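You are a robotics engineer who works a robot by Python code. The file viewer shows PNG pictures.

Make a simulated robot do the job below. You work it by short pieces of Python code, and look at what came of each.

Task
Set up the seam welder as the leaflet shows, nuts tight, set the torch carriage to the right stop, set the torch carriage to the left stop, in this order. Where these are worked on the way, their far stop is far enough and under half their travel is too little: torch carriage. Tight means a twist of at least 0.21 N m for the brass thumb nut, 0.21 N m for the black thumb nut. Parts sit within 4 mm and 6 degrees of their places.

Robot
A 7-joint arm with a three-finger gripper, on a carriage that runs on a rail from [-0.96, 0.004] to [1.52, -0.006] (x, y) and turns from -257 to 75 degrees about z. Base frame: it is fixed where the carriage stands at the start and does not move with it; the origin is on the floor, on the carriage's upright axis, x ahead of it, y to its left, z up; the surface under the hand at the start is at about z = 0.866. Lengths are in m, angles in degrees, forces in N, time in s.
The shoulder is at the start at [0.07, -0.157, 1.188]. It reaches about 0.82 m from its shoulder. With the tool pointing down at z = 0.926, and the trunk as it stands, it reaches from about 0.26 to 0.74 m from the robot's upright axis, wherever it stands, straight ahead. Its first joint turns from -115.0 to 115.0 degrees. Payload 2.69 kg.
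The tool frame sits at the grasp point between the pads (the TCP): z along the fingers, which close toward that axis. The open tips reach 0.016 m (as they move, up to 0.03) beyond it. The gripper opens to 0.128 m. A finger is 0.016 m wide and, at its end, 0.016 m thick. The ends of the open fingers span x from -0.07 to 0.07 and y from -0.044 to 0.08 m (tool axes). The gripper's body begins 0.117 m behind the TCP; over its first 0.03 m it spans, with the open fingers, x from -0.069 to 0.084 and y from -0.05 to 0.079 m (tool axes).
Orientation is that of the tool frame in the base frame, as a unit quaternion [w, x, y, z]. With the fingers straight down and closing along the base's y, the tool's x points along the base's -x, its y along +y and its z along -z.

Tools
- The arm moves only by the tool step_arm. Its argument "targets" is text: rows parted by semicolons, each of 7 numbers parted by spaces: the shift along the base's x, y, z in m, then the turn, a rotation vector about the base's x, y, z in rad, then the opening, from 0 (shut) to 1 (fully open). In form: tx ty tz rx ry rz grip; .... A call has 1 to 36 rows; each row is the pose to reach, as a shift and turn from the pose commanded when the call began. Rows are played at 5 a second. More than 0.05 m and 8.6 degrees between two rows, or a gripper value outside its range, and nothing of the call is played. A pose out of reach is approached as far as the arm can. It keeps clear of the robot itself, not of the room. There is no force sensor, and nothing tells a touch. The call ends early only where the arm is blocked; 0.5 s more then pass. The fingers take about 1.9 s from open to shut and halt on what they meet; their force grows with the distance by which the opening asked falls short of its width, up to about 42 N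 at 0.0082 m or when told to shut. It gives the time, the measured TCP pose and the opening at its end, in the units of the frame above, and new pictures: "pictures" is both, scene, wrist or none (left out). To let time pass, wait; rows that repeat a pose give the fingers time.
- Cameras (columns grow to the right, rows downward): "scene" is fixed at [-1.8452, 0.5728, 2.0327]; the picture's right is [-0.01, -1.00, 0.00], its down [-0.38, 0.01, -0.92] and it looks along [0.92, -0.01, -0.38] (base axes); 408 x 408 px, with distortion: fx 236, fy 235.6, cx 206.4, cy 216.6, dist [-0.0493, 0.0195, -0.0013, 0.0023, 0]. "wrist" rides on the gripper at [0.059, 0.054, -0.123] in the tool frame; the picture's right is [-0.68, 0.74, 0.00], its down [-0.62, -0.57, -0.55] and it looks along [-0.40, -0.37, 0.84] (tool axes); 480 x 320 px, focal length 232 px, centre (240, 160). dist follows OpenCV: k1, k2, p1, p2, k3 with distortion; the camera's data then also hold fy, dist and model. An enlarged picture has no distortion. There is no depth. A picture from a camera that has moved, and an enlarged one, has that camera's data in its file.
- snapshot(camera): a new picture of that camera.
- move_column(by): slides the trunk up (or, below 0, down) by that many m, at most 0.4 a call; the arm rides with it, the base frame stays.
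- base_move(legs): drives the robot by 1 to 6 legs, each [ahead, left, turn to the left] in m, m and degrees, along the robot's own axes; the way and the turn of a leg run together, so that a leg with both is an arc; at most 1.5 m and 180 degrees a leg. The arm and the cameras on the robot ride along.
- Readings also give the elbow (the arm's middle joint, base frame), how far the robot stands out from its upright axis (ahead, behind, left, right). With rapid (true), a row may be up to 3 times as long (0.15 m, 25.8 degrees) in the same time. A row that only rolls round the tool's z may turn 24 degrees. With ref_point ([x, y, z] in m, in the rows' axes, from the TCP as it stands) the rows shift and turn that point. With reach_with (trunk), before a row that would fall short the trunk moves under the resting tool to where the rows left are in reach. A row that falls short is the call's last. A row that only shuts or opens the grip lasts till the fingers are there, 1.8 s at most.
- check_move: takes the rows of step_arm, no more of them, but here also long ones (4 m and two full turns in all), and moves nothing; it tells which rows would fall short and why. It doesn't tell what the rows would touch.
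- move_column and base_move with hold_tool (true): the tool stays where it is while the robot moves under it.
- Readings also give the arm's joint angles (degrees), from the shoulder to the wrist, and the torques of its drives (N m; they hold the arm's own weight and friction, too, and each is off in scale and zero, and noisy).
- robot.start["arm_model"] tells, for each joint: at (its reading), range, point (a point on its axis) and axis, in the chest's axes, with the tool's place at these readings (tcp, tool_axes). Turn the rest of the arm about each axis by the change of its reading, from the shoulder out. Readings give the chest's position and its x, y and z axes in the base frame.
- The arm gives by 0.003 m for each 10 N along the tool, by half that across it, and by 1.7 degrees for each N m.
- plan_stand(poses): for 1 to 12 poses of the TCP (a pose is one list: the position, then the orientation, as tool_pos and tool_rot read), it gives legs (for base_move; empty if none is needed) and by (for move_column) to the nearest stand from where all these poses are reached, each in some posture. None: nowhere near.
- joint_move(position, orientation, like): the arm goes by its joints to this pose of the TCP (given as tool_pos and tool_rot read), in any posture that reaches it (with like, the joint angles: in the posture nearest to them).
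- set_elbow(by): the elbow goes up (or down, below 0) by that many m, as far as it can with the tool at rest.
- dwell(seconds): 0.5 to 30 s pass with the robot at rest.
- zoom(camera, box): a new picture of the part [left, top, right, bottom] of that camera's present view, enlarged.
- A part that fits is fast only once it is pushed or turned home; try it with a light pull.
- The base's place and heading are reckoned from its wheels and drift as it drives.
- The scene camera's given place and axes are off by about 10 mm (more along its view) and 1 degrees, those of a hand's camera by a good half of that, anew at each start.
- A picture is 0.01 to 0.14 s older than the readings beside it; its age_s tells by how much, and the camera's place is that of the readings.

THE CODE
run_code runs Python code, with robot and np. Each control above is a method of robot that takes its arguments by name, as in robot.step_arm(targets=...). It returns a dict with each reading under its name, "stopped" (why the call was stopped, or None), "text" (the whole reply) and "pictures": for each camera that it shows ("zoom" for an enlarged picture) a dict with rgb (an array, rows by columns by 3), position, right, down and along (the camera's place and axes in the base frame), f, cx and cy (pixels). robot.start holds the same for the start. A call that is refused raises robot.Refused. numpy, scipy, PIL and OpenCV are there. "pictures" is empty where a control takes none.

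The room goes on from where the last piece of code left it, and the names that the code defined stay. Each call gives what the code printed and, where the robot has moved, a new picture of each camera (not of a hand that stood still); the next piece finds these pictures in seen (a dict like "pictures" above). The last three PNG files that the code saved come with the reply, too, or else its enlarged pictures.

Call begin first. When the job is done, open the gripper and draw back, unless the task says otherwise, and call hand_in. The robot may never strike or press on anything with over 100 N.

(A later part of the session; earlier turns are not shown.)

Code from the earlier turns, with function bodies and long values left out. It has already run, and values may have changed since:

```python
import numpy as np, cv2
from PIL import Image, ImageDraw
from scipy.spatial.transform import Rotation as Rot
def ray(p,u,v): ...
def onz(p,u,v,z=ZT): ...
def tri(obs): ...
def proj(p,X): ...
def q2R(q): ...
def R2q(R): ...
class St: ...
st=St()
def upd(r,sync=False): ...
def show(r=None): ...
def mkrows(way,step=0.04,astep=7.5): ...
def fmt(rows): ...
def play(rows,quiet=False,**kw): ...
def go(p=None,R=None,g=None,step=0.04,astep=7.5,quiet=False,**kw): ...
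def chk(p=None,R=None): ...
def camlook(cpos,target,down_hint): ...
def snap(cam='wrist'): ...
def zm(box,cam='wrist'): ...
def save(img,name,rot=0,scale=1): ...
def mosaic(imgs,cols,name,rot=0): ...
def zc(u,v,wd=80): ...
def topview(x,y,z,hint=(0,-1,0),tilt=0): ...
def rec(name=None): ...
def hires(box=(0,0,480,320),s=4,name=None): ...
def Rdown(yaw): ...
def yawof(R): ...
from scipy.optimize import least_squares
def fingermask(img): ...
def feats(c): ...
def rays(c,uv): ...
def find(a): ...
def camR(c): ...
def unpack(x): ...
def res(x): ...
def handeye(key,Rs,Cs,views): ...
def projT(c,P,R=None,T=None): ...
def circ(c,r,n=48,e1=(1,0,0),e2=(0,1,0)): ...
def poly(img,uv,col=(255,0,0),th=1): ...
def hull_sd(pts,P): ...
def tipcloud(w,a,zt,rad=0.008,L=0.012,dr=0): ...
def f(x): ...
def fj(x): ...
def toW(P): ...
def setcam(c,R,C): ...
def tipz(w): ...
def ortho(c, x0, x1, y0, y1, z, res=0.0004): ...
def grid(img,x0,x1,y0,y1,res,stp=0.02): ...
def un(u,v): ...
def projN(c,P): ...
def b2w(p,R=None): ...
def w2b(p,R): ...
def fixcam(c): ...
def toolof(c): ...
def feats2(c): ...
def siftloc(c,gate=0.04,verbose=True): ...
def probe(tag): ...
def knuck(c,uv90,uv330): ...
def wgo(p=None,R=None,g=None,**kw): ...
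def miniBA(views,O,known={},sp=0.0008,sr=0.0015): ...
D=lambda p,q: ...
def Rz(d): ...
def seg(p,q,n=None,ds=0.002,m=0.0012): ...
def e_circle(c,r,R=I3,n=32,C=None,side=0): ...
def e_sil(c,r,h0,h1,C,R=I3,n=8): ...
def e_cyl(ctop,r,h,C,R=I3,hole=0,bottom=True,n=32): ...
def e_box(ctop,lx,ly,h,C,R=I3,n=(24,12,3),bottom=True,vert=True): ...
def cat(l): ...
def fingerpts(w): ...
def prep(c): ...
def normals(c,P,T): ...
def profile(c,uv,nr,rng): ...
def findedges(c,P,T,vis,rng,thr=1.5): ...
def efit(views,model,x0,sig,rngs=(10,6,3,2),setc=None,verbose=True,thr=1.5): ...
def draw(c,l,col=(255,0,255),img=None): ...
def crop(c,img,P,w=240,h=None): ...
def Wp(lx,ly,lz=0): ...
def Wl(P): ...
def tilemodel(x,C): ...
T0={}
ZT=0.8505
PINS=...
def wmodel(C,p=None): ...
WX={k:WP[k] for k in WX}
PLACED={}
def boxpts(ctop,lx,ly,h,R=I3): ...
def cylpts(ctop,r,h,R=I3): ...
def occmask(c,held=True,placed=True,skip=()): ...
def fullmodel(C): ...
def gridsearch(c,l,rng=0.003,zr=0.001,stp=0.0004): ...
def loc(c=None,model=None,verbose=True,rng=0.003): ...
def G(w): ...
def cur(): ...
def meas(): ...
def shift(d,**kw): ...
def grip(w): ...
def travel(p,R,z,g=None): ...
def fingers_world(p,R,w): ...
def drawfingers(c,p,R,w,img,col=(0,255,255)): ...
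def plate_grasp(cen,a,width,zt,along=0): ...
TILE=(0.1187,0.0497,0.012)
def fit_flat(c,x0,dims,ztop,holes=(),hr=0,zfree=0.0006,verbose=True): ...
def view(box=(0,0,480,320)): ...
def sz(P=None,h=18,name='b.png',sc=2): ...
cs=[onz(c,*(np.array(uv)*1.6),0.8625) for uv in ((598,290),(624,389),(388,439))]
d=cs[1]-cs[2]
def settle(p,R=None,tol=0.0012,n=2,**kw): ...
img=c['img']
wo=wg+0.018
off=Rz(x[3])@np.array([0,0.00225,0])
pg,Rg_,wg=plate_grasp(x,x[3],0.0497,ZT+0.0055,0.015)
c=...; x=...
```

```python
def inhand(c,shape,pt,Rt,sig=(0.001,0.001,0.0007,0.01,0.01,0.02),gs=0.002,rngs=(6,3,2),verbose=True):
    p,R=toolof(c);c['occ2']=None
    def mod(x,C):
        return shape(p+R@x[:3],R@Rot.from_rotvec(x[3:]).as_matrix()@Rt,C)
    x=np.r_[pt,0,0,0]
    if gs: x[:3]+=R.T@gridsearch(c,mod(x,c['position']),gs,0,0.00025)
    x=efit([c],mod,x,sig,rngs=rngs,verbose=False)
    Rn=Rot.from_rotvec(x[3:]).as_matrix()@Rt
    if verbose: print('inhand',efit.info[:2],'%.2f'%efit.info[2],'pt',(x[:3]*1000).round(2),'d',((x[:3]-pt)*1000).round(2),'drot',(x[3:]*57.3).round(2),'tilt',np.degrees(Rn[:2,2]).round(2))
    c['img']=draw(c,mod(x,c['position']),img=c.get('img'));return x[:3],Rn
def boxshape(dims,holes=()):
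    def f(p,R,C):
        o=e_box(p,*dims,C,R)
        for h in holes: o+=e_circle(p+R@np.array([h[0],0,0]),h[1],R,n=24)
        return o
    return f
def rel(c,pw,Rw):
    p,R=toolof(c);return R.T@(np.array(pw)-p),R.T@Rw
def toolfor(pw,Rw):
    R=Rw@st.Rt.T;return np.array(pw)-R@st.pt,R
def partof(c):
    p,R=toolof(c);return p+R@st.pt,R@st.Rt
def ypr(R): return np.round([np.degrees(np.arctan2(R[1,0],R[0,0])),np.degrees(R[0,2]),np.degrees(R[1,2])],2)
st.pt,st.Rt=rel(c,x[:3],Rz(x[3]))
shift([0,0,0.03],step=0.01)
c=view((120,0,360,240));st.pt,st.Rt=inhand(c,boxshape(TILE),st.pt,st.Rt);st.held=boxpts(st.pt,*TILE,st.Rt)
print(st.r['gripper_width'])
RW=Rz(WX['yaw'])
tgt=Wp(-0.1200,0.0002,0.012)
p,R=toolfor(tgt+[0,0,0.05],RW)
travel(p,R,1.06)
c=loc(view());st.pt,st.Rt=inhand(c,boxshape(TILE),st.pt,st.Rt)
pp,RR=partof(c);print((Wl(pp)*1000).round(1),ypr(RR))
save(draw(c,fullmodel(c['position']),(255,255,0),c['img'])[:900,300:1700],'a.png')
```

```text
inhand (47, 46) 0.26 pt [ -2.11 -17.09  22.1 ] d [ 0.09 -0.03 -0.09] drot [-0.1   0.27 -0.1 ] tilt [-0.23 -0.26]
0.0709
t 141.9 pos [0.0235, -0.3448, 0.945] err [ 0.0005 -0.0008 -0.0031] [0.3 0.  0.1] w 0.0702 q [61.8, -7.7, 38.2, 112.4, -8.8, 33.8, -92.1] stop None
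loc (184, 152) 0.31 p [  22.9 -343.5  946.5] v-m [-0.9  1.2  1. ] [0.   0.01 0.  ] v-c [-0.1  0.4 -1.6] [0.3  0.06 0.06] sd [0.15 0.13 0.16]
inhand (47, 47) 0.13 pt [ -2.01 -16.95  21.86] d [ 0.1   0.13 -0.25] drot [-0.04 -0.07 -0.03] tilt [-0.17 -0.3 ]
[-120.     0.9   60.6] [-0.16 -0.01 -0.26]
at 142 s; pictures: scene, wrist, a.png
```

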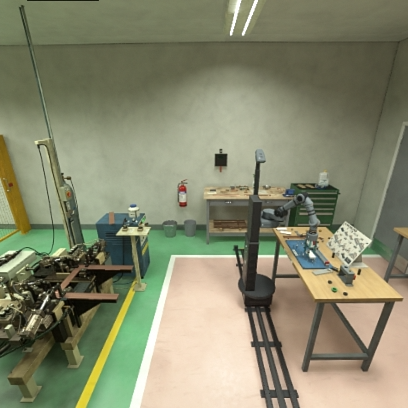

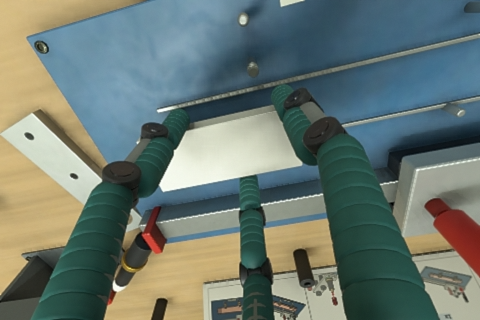

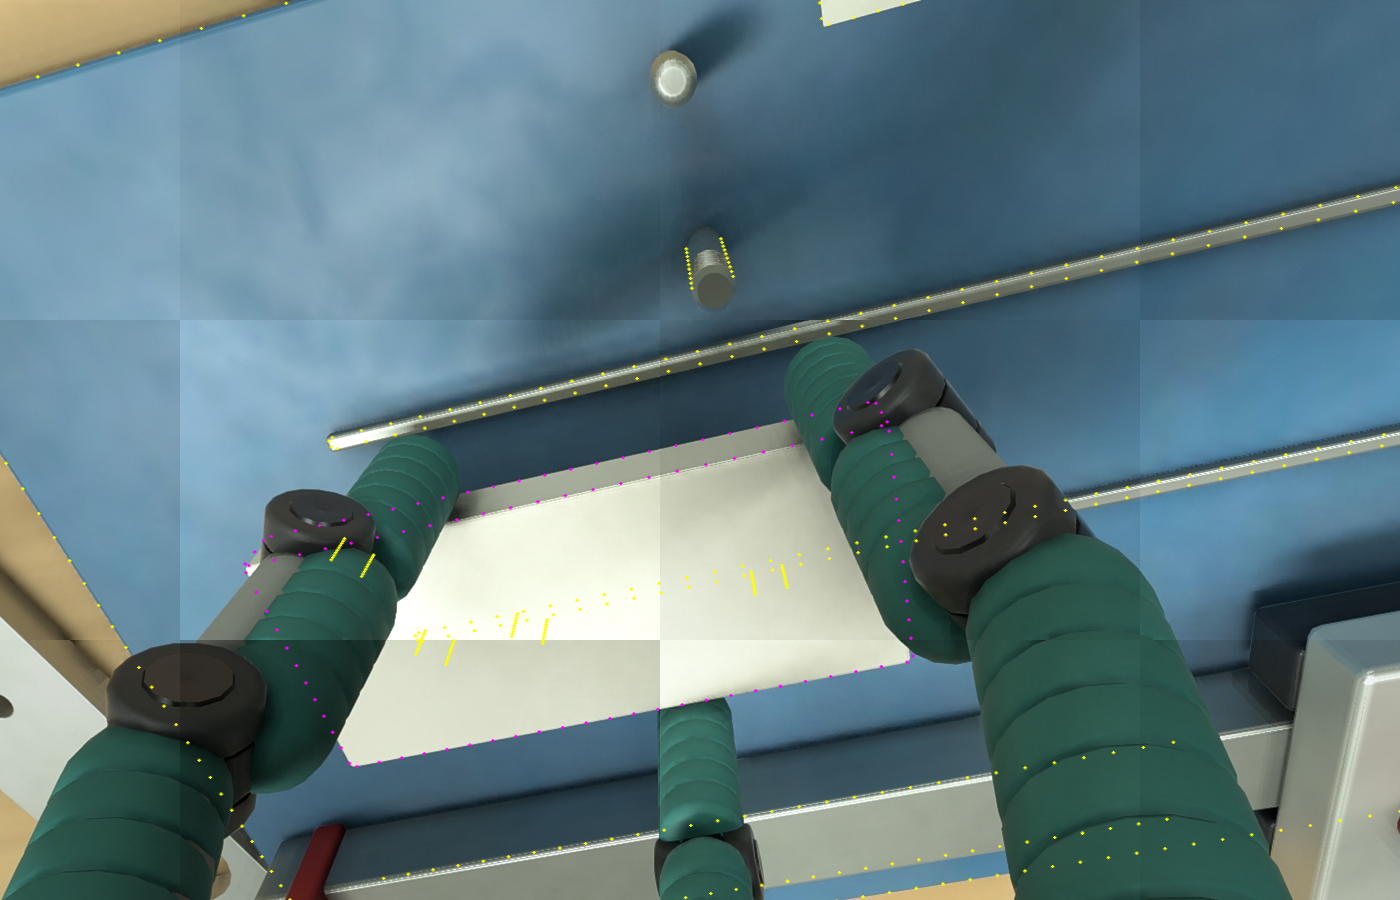

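```python
AM=robot.start['arm_model']
def fk(q,r=None):
    r=r or st.r
    Ra=np.eye(3);ta=np.zeros(3);pts=[];axs=[]
    for i in range(7):
        p=Ra@np.array(AM['point'][i])+ta;a=Ra@np.array(AM['axis'][i]);a/=np.linalg.norm(a);pts.append(p);axs.append(a)
        Ri=Rot.from_rotvec(a*np.radians(q[i]-AM['at'][i])).as_matrix();Ra=Ri@Ra;ta=Ri@(ta-p)+p
    Rc=np.array(r['chest axes']).T;pc=np.array(r['chest position'])
    return Rc@(Ra@np.array(AM['tcp'])+ta)+pc,Rc@Ra@np.array(AM['tool_axes']).T,np.array(pts)@Rc.T+pc,np.array(axs)@Rc.T
p_,R_,_,_=fk(st.r['joint angles']);print(p_-st.mp,Rot.from_matrix(R_@st.mR.T).as_rotvec()*57.3)
def tare(): st.tq0=np.array(st.r['joint torques'])
def force():
    p,R,pts,axs=fk(st.r['joint angles']);tip=p+R[:,2]*0.028
    J=np.cross(axs,tip-pts);d=np.array(st.r['joint torques'])-st.tq0
    wt=np.array([1/.3,1/.3,1/.5,1/.4,1/.15,1/.15,0])
    return -np.linalg.lstsq(J*wt[:,None],d*wt,rcond=None)[0]   # force on the tool
def servo(pw,Rw,tol=(0.0006,0.0006,0.001),n=5,rtol=0.35,shape=None,model=None,gain=1.0,first=True,step=0.005,verbose=True):
    # bring the held part (st.pt, st.Rt) to the world pose
    if first:
        p,R=toolfor(pw,Rw);wgo(p-st.bias,st.Rb.T@R,quiet=True,step=step)
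    for i in range(n):
        c=loc(view(),model,verbose=False);info=efit.info;sd=efit.sd[:3]
        if shape: st.pt,st.Rt=inhand(c,shape,st.pt,st.Rt,verbose=False,gs=0.001,sig=st.sig)
        pp,RR=partof(c);e=np.array(pw)-pp;er=Rot.from_matrix(Rw@RR.T).as_rotvec()
        pt_,Rt_=toolof(c);pc,Rc=cur();st.bias=pt_-pc;st.Rb=Rt_@Rc.T
        if verbose: print(' servo',info[1],'sd',(sd*1000).round(1),'off',(-e*1000).round(2),(-er*57.3).round(2),'bias',(st.bias*1000).round(1),'F',force().round(0))
        okr=np.abs(er).max()*57.3<rtol
        if (np.all(np.abs(e)<=tol) and okr) or i==n-1: break
        d=np.where(np.abs(e)>np.array(tol)*0.6,e,0)*gain
        if okr: shift(np.clip(d,-0.004,0.004))
        else:
            p,R=toolfor(pw,Rw);wgo(p-st.bias,st.Rb.T@R,quiet=True)
    return c
st.Rb=np.eye(3);st.sig=(0.001,0.001,0.0007,0.01,0.01,0.02);tare()
c=servo(tgt+[0.0015,0.0015,0.022],RW,tol=(.001,.001,.0015));tare()
c=servo(tgt+[0,0,0.0065],RW,shape=boxshape(TILE))
save(draw(c,fullmodel(c['position']),(255,255,0),c['img'])[:900,300:1700],'a.png')
```

```text
[-0.0021  0.0006  0.0001] [-0.0002  0.0058 -0.0054]
 servo 118 sd [0.1 0.1 0.1] off [-1.37  0.59 -0.35] [0.25 0.   0.08] bias [-1.4  0.5 -0.3] F [-1. -0. -2.]
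 servo 122 sd [0.2 0.1 0.2] off [ 0.38  0.6  -0.95] [0.19 0.15 0.11] bias [-0.9  0.6 -0.9] F [-0. -1. -1.]
 servo 113 sd [0.1 0.1 0.2] off [-0.16  0.27  0.35] [-0.15  0.01  0.11] bias [-1.3  0.8 -0.9] F [-1.  1. -1.]
at 147 s; pictures: scene, wrist, a.png
```

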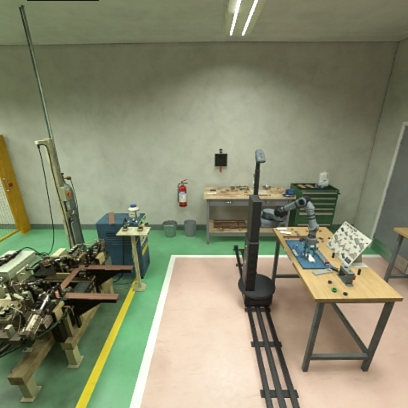

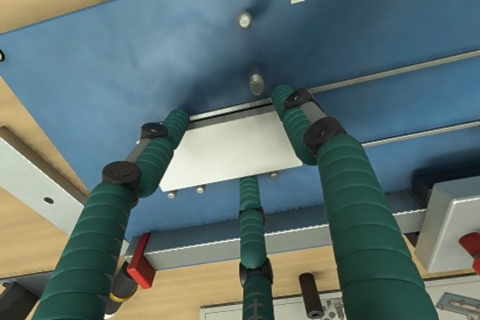

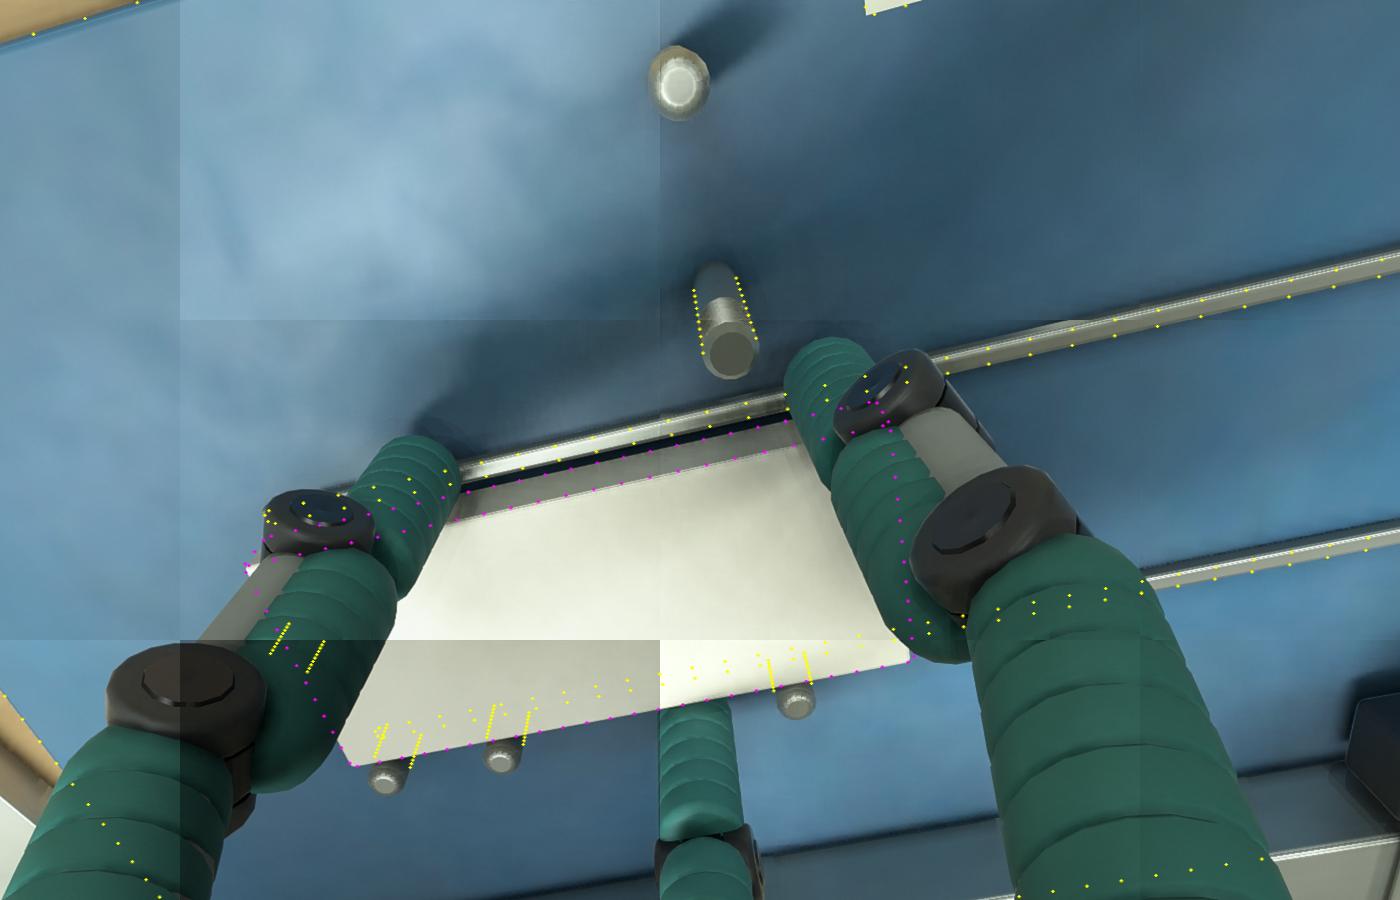

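```python
tare()
shift([0,0,-0.004]);c=servo(tgt,RW,n=1,first=False)
shift([0,0,-0.003]);c=servo(tgt,RW,n=1,first=False,shape=boxshape(TILE))
save(c['img'][200:900,300:1400],'a.png')
```

```text
servo 126 sd [0.1 0.1 0.2] off [-0.24 -0.09  3.49] [-0.08 -0.06  0.05] bias [-1.4  0.5 -0.2] F [ 0. -1.  0.]
 servo 132 sd [0.1 0.1 0.2] off [0.04 0.2  3.35] [-0.01 -0.01  0.2 ] bias [-1.1  0.8  2.6] F [-1. -0.  7.]
at 149 s; pictures: scene, wrist, a.png
```

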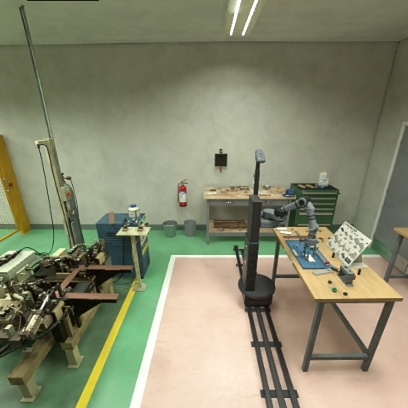

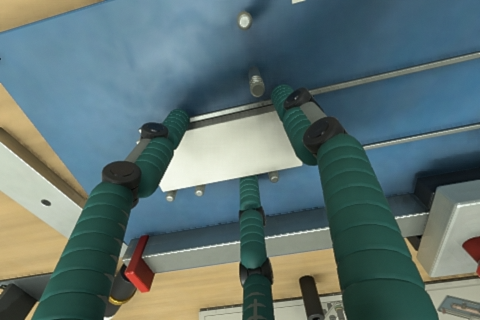

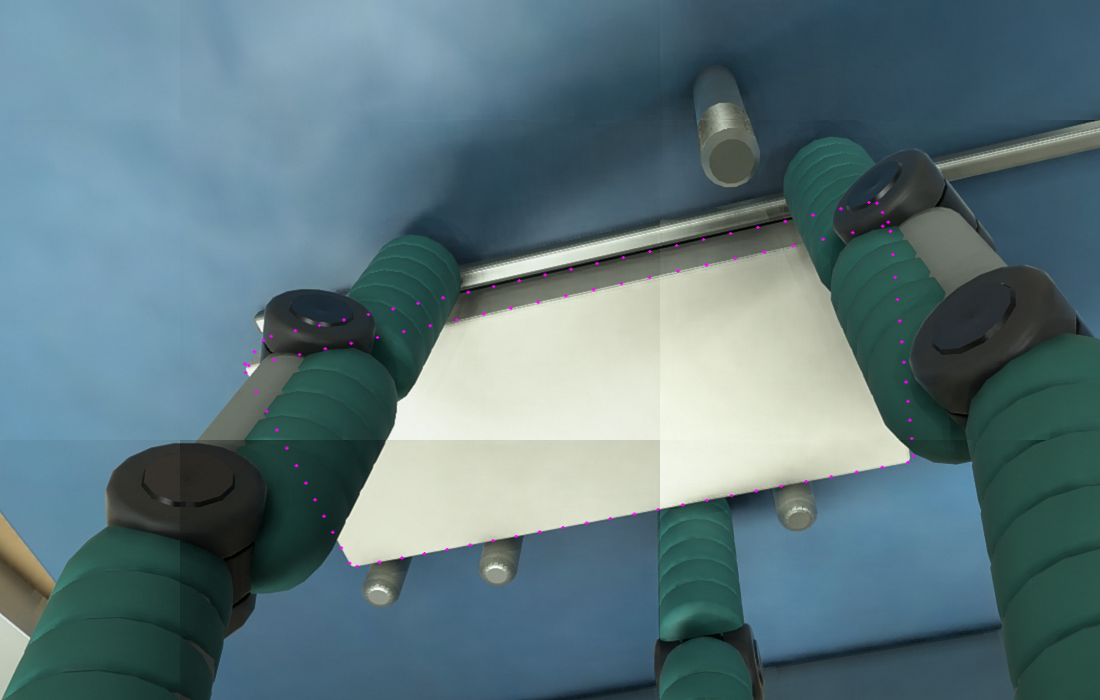

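```python
print(st.r['joint torques'],st.tq0)
shift([0,-0.0012,0.001]);c=servo(tgt,RW,n=1,first=False)
shift([0,0,-0.001]);c=servo(tgt,RW,n=1,first=False,shape=boxshape(TILE))
save(c['img'][200:900,300:1400],'a.png')
```

```text
[-0.11, 0.21, -11.24, -2.24, 0.07, 0.1, 0.16] [ -0.4    0.38 -14.09  -2.87  -0.1   -0.18   0.15]
 servo 128 sd [0.1 0.1 0.2] off [ 0.08 -0.18  3.46] [ 0.13 -0.06  0.06] bias [-1.   1.5  1.8] F [-2.  2.  5.]
 servo 128 sd [0.1 0.1 0.2] off [ 0.18 -0.12  3.53] [ 0.18 -0.06  0.07] bias [-1.   1.5  2.7] F [-2.  1.  5.]
at 150 s; pictures: scene, wrist, a.png
```

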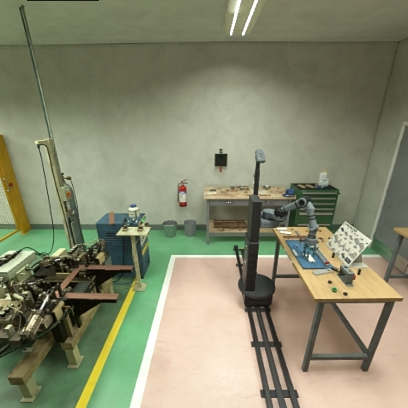

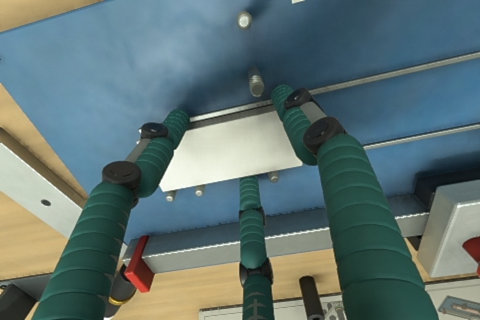

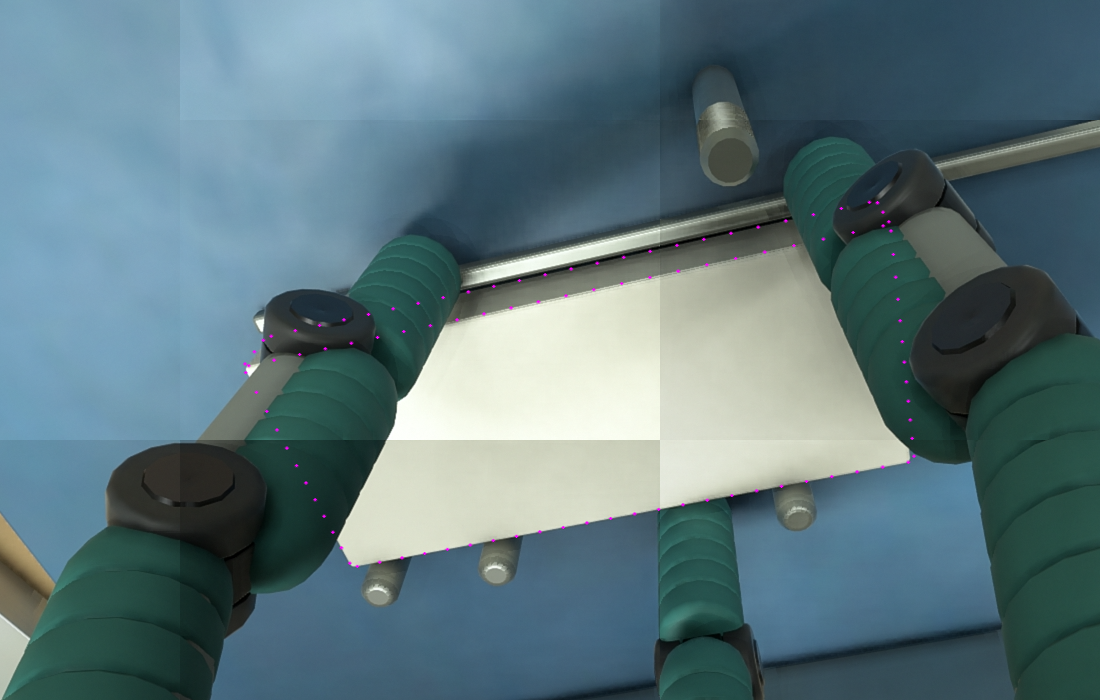

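```python
show()
z1=zm([180,92,260,145]);z2=zm([120,110,200,163]);z3=zm([150,160,230,213]);z4=zm([225,150,305,203])
mosaic([z1,z2,z3,z4],2,'a.png');im=Image.open('a.png');im.resize((im.width*3//2,im.height*3//2),Image.LANCZOS).save('a.png')
z=sz(st.mp-[0,0,0.02],h=12)
```

```text
t 150.4 pos [0.0231, -0.3443, 0.901] err [-0.0008  0.0016  0.0027] [0.1 0.  0.2] w 0.07 q [61.5, -7.4, 45.7, 112.2, -6.0, 25.3, -90.5] stop None
at 150 s; pictures: a.png, b.png
```

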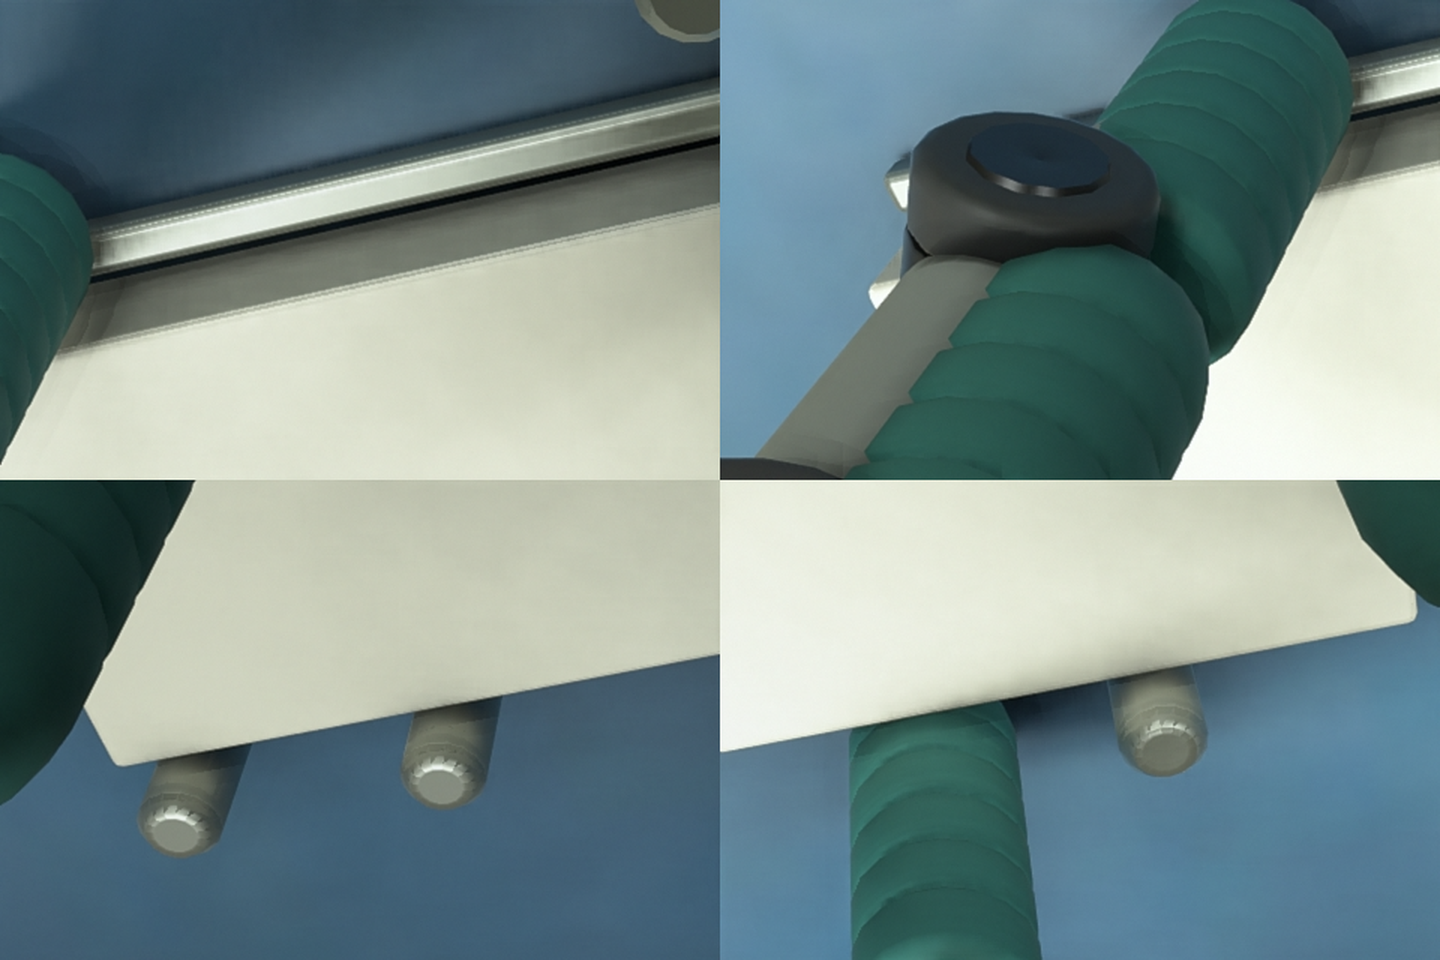

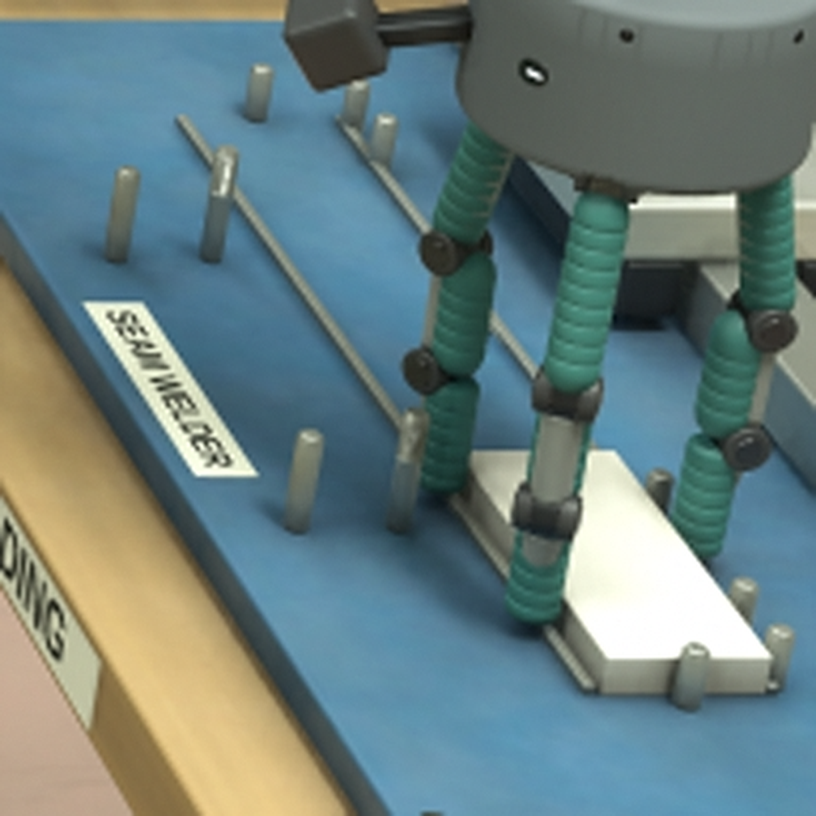

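```python
zs=sz(st.mp-[0,0,0.02],h=20,name=None)
def scene_align(z,off=None):
    z=dict(z);z['G']=cv2.GaussianBlur(np.sqrt(z['rgb'].astype(np.float32)/255)*255,(0,0),0.8);z['occ']=np.zeros(z['rgb'].shape[:2],np.uint8);return z
zs=scene_align(zs)
big=dict(zs);big['rgb']=cv2.resize(zs['rgb'],None,fx=3,fy=3,interpolation=cv2.INTER_CUBIC)
for k in('f','cx','cy'): big[k]=zs[k]*3
for k,v in PINS.items(): print(k,projN(big,Wp(*v))[0].round(),projN(big,Wp(v[0],v[1],0))[0].round())
print('railend',projN(big,Wp(-0.1793,0.02776,0)),projN(big,Wp(-0.1793,0.02776,0.0037)))
for zz in (0,0.0035): print(zz,projN(big,[Wp(-0.1793,0.025,zz),Wp(-0.1793,0.025,zz+0.012),Wp(-0.1793,-0.025,zz+0.012),Wp(-0.0607,-0.025,zz+0.012)]).round().tolist())
save(big,'a.png')
```

```text
studR [448. 510.] [429. 625.]
pinR [342. 534.] [327. 625.]
studL [260. 247.] [243. 356.]
pinL [161. 270.] [148. 357.]
endR [726. 748.] [716. 800.]
endL [296. 168.] [288. 214.]
b1 [811. 728.] [800. 780.]
b2 [775. 682.] [765. 733.]
b3 [692. 573.] [682. 624.]
b4 [488. 307.] [480. 355.]
b5 [420. 217.] [412. 264.]
b6 [392. 181.] [385. 228.]
railend [[616.9699 790.7138]] [[618.9235 780.2067]]
0 [[626.0, 791.0], [632.0, 757.0], [798.0, 756.0], [643.0, 550.0]]
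0.0035 [[628.0, 781.0], [634.0, 747.0], [800.0, 746.0], [645.0, 540.0]]
at 150 s; pictures: a.png
```

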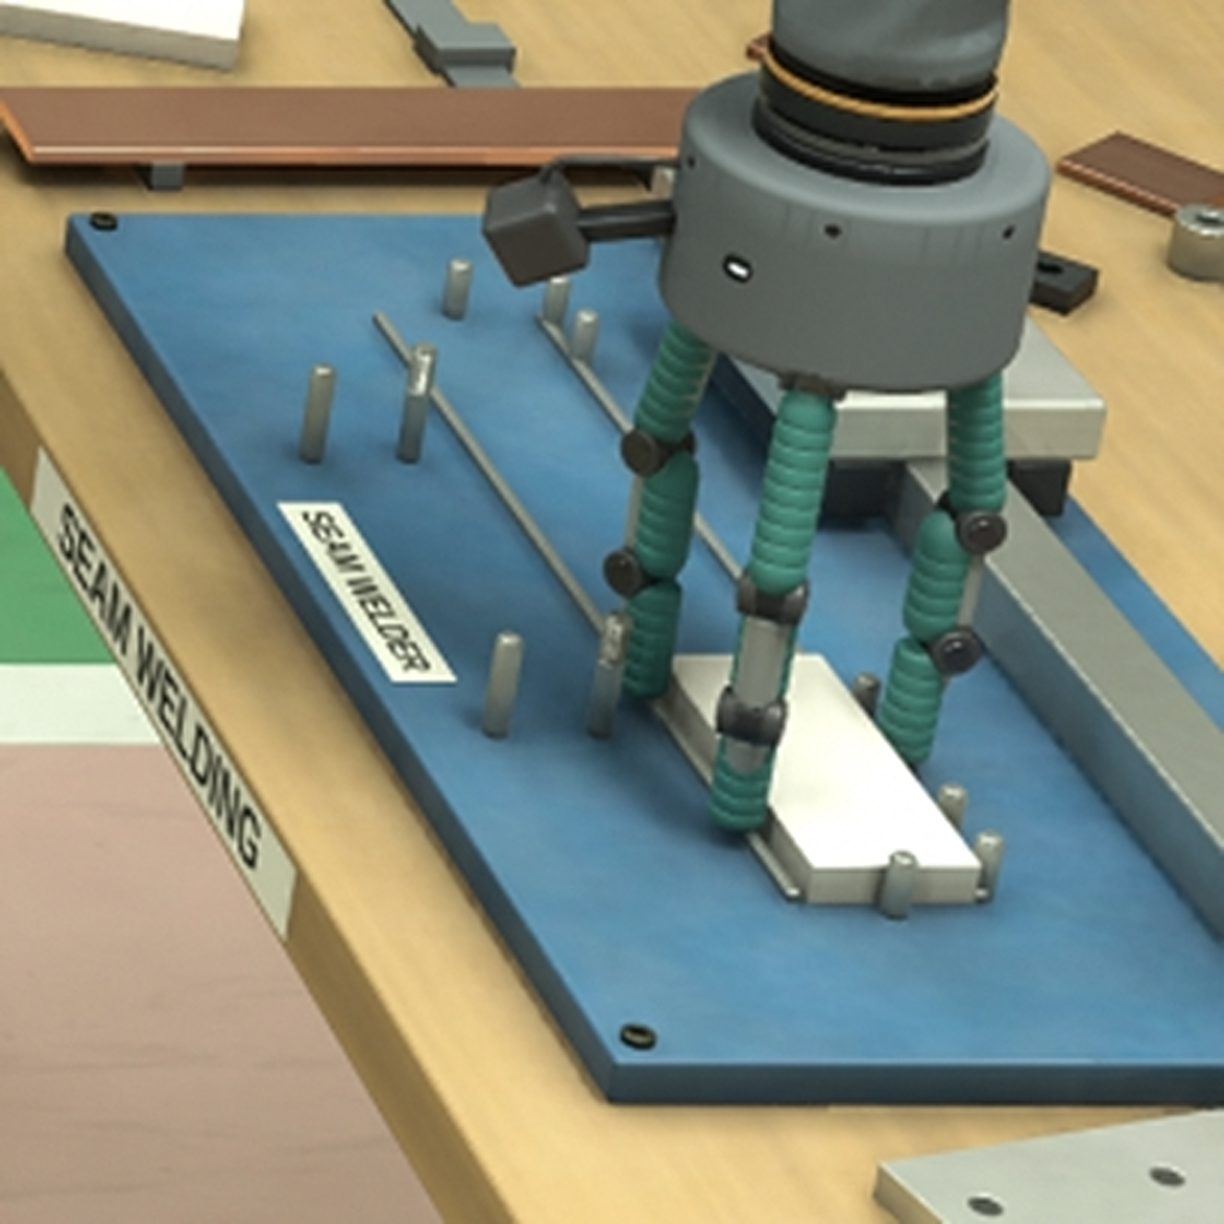

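```python
c=loc(view())
img=draw(c,fullmodel(c['position']),(255,255,0))
for k,v in PINS.items(): poly(img,projN(c,circ(Wp(*v),0.0022)),(255,0,0))
pt,Rt=inhand(c,boxshape(TILE),st.pt,st.Rt,sig=(0.003,0.003,0.005,0.01,0.01,0.02))
save(draw(c,boxshape(TILE)(*partof(c),c['position']),img=img),'a.png')
```

```text
loc (134, 128) 0.21 p [  23.  -344.4  901. ] v-m [-0.2 -0.1  0. ] [ 0.05  0.1  -0.  ] v-c [-1.   1.5  2.7] [0.19 0.14 0.19] sd [0.1  0.11 0.19]
inhand (44, 44) 0.05 pt [ -2.08 -16.49  21.45] d [-0.1   0.23 -0.07] drot [-0.06  0.03 -0.02] tilt [-0.34 -0.5 ]
at 151 s; pictures: scene, wrist, a.png
```

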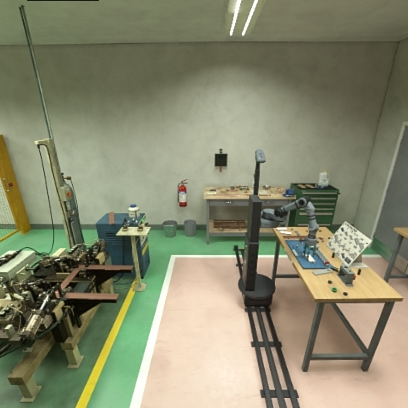

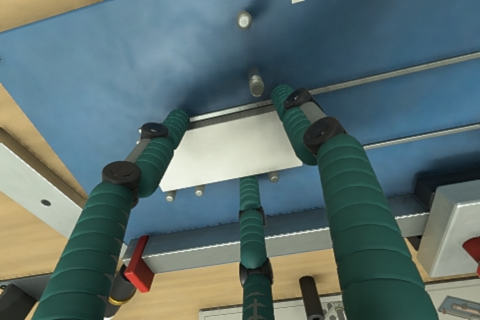

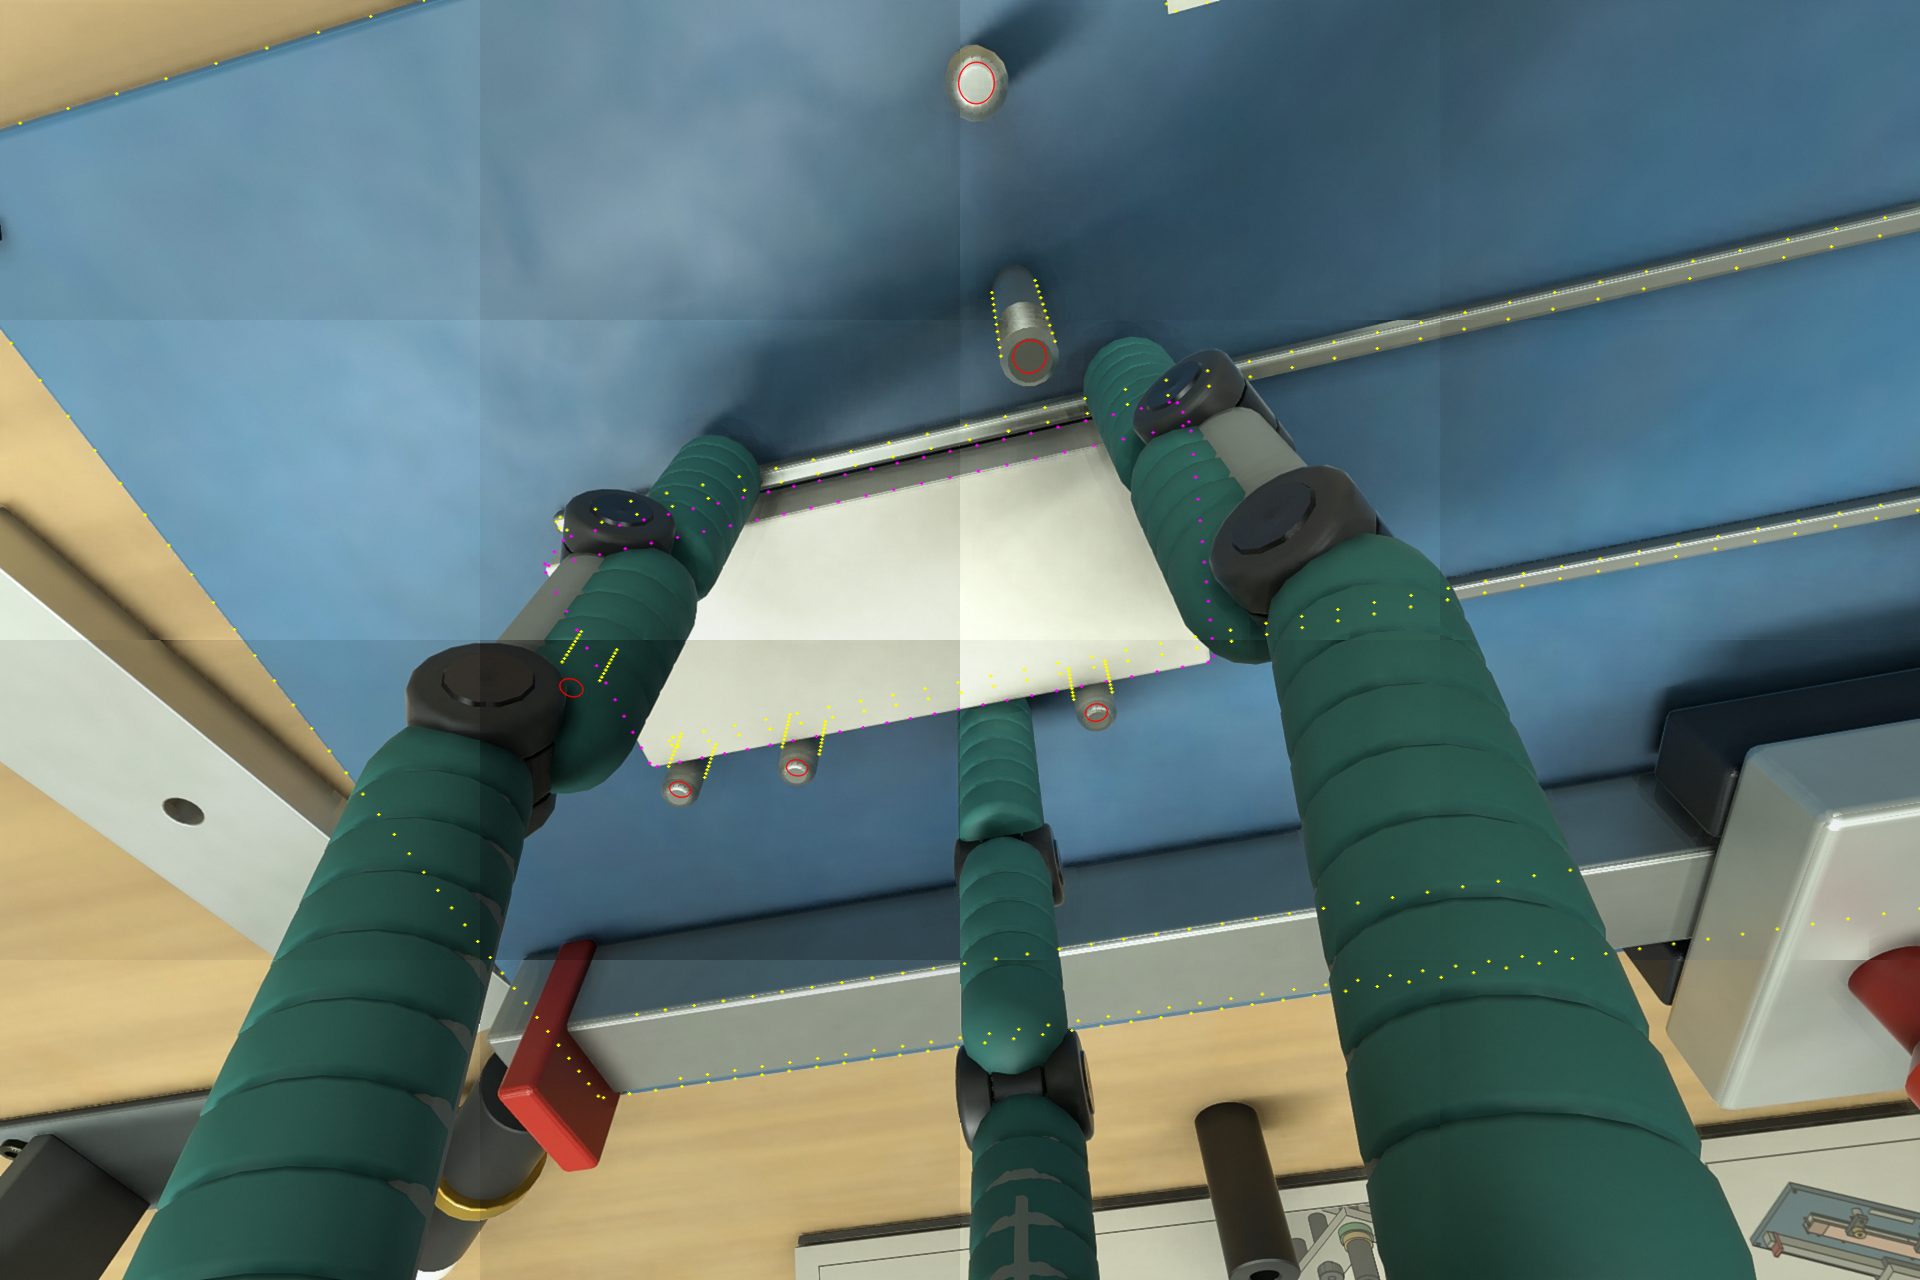

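```python
zs=scene_align(sz(st.mp-[0,0,0.02],h=20,name=None))
def scene_fit(zs):
    zs['occ2']=cv2.dilate(fingermask(zs['rgb']),np.ones((3,3)))
    R0=camR(zs);C0=zs['position'].copy()
    def setc(c,x): setcam(c,R0@Rot.from_rotvec(x[:3]).as_matrix(),C0+x[3:])
    def f(x):
        setc(zs,x);return np.r_[(projN(zs,[Wp(*PINS[k]) for k in ('endR','b1','b3','endL','pinL','pinR')])*3-[[902,857],[989,837],[866,680],[460,263],[323,370],[509,638]]).ravel(),x[3:]/0.01]
    s=least_squares(f,np.zeros(6),x_scale=0.001);print(s.fun.round(1));setc(zs,s.x);return s.x
sx=scene_fit(zs);SC_R=camR(zs);SC_C=zs['position'].copy()
def enlarge(z,k=3):
    b=dict(z);b['rgb']=cv2.resize(z['rgb'],None,fx=k,fy=k,interpolation=cv2.INTER_CUBIC)
    for q in('f','cx','cy'): b[q]=z[q]*k
    return b
big=enlarge(zs,4)
img=draw(big,fullmodel(big['position']),(255,255,0));draw(big,boxshape(TILE)(*partof(c),big['position']),img=img);drawfingers(big,*toolof(c),0.070,img)
save(img[600:1500,500:1500],'a.png')
```

```text
[ 0.2  0.3 -0.4  0.4  0.3 -1.3 -0.2  1.3  0.2 -1.2 -0.2  0.5  0.8 -0.1  0.6]
at 151 s; pictures: a.png
```

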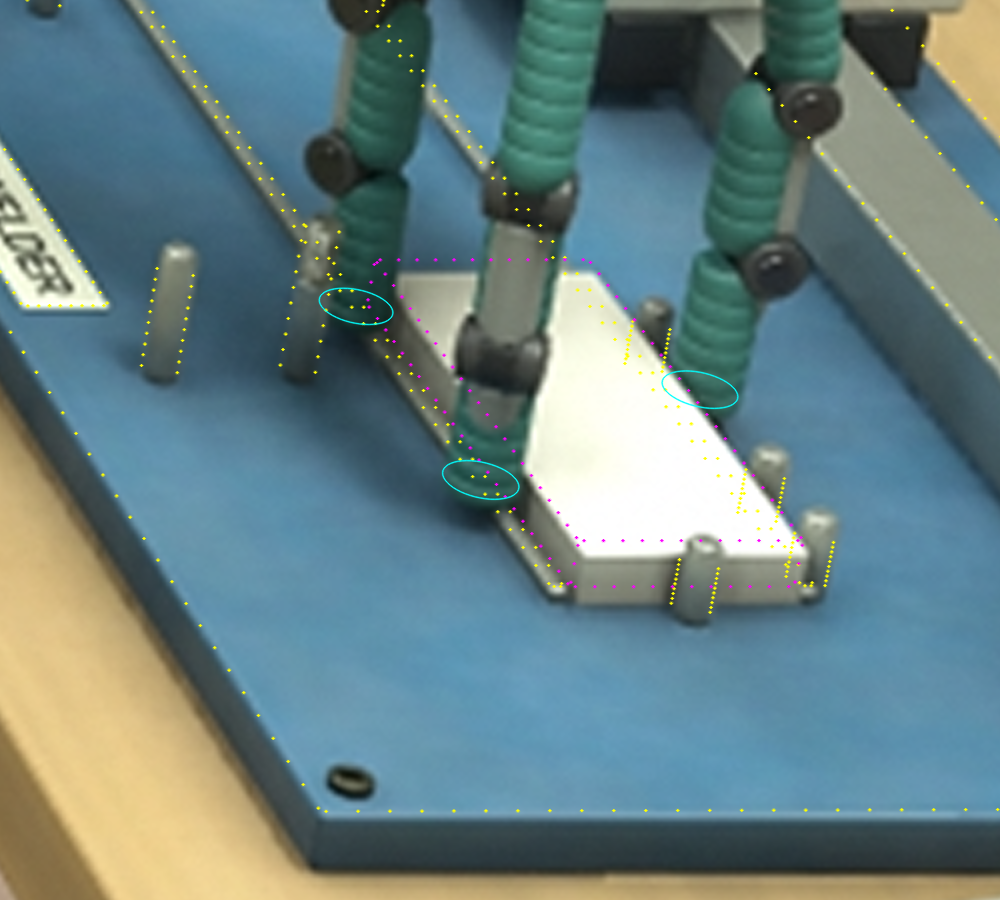

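```python
cHeld=c;heldpose=(st.pt.copy(),st.Rt.copy())
shift([0,0.001,0.002]);print(force())
grip(0.080);st.held=None
cRel=loc(view())
shift([0,0,0.05],step=0.01)
PLACED['tileR']=boxpts(tgt,*TILE,RW)
CV=[]
for (lx,ly,lz,yaw) in [(-0.11,0.01,0.09,-60),(-0.12,0.02,0.10,0),(-0.10,0.02,0.10,50),(-0.10,0.0,0.10,-130),(-0.06,0.0,0.12,-180)]:
    p=Wp(lx,ly,lz)
    if not CV: wgo(p,Rdown(yaw),1.0)
    else:
        if yaw==-130: wgo(p,Rdown(-40),quiet=True)
        wgo(p,Rdown(yaw))
    CV.append(loc(view()))
mosaic([cv2.resize(c['rgb'],(600,400),interpolation=cv2.INTER_AREA) for c in CV+[cRel]],3,'a.png')
```

```text
[-0.3432  1.1523  0.3771]
grip asked 80.0 reads 79.6
loc (136, 127) 0.25 p [  24.2 -345.2  901.4] v-m [ 0.2 -1.1 -1.2] [ 0.04  0.07 -0.03] v-c [ 0.2 -0.3  1.1] [0.02 0.07 0.17] sd [0.09 0.11 0.19]
t 155.3 pos [0.0179, -0.3449, 0.9548] err [-0.0013 -0.0002  0.0007] [ 0.3 -0.   0.3] w 0.1276 q [61.7, -7.3, 37.6, 110.3, -9.9, 37.2, -93.7] stop None
loc (247, 184) 0.44 p [  17.5 -344.3  955. ] v-m [-0.5  0.7  0.2] [-0.04  0.05  0.01] v-c [-1.8  0.3  1. ] [0.22 0.04 0.26] sd [0.14 0.12 0.2 ]
t 157.8 pos [0.0083, -0.3334, 0.9642] err [-0.001   0.0012  0.0001] [ 0.1 -0.   0.3] w 0.128 q [69.9, -16.8, 36.9, 108.6, -10.6, 40.1, -153.4] stop None
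loc (497, 377) 0.30 p [   8.4 -333.6  963.8] v-m [-0.  -0.3 -0.4] [-0.05  0.08 -0.01] v-c [-0.9  1.  -0.2] [0.07 0.08 0.1 ] sd [0.11 0.16 0.16]
t 159.9 pos [0.0193, -0.3339, 0.9633] err [-0.01    0.0008 -0.0008] [  0.2   0.4 -21.6] w 0.128 q [104.4, -63.3, 44.8, 91.7, -13.9, 50.8, -172.3] stop None
loc (520, 479) 0.24 p [  20.7 -334.   963.9] v-m [1.5 0.  0.4] [-0.07 -0.06 -0.06] v-c [-8.5  0.7 -0.1] [  0.06   0.23 -21.57] sd [0.09 0.13 0.17]
t 166.0 pos [0.0214, -0.3546, 0.9635] err [-0.0078  0.0001 -0.0006] [ -0.1  -0.2 -22.1] w 0.128 q [88.4, -45.3, 41.7, 98.9, -11.7, 46.0, 6.9] stop None
loc (294, 262) 0.23 p [  21.4 -354.1  964.2] v-m [-0.2  0.6  0.7] [ 0.03 -0.02  0.05] v-c [-7.8  0.7  0.2] [  0.08  -0.12 -21.82] sd [0.18 0.16 0.17]
t 168.3 pos [0.0625, -0.3539, 0.983] err [-0.0067  0.001  -0.0011] [ -0.    0.1 -22.3] w 0.128 q [84.7, -45.4, 33.4, 109.1, -11.4, 43.6, 61.8] stop None
loc (366, 356) 0.25 p [  62.7 -353.5  983.2] v-m [ 0.5 -0.1  0.2] [-0.04  0.06 -0.12] v-c [-6.4  1.4 -0.9] [  0.18   0.05 -21.91] sd [0.2  0.16 0.18]
at 169 s; pictures: scene, wrist, a.png
```

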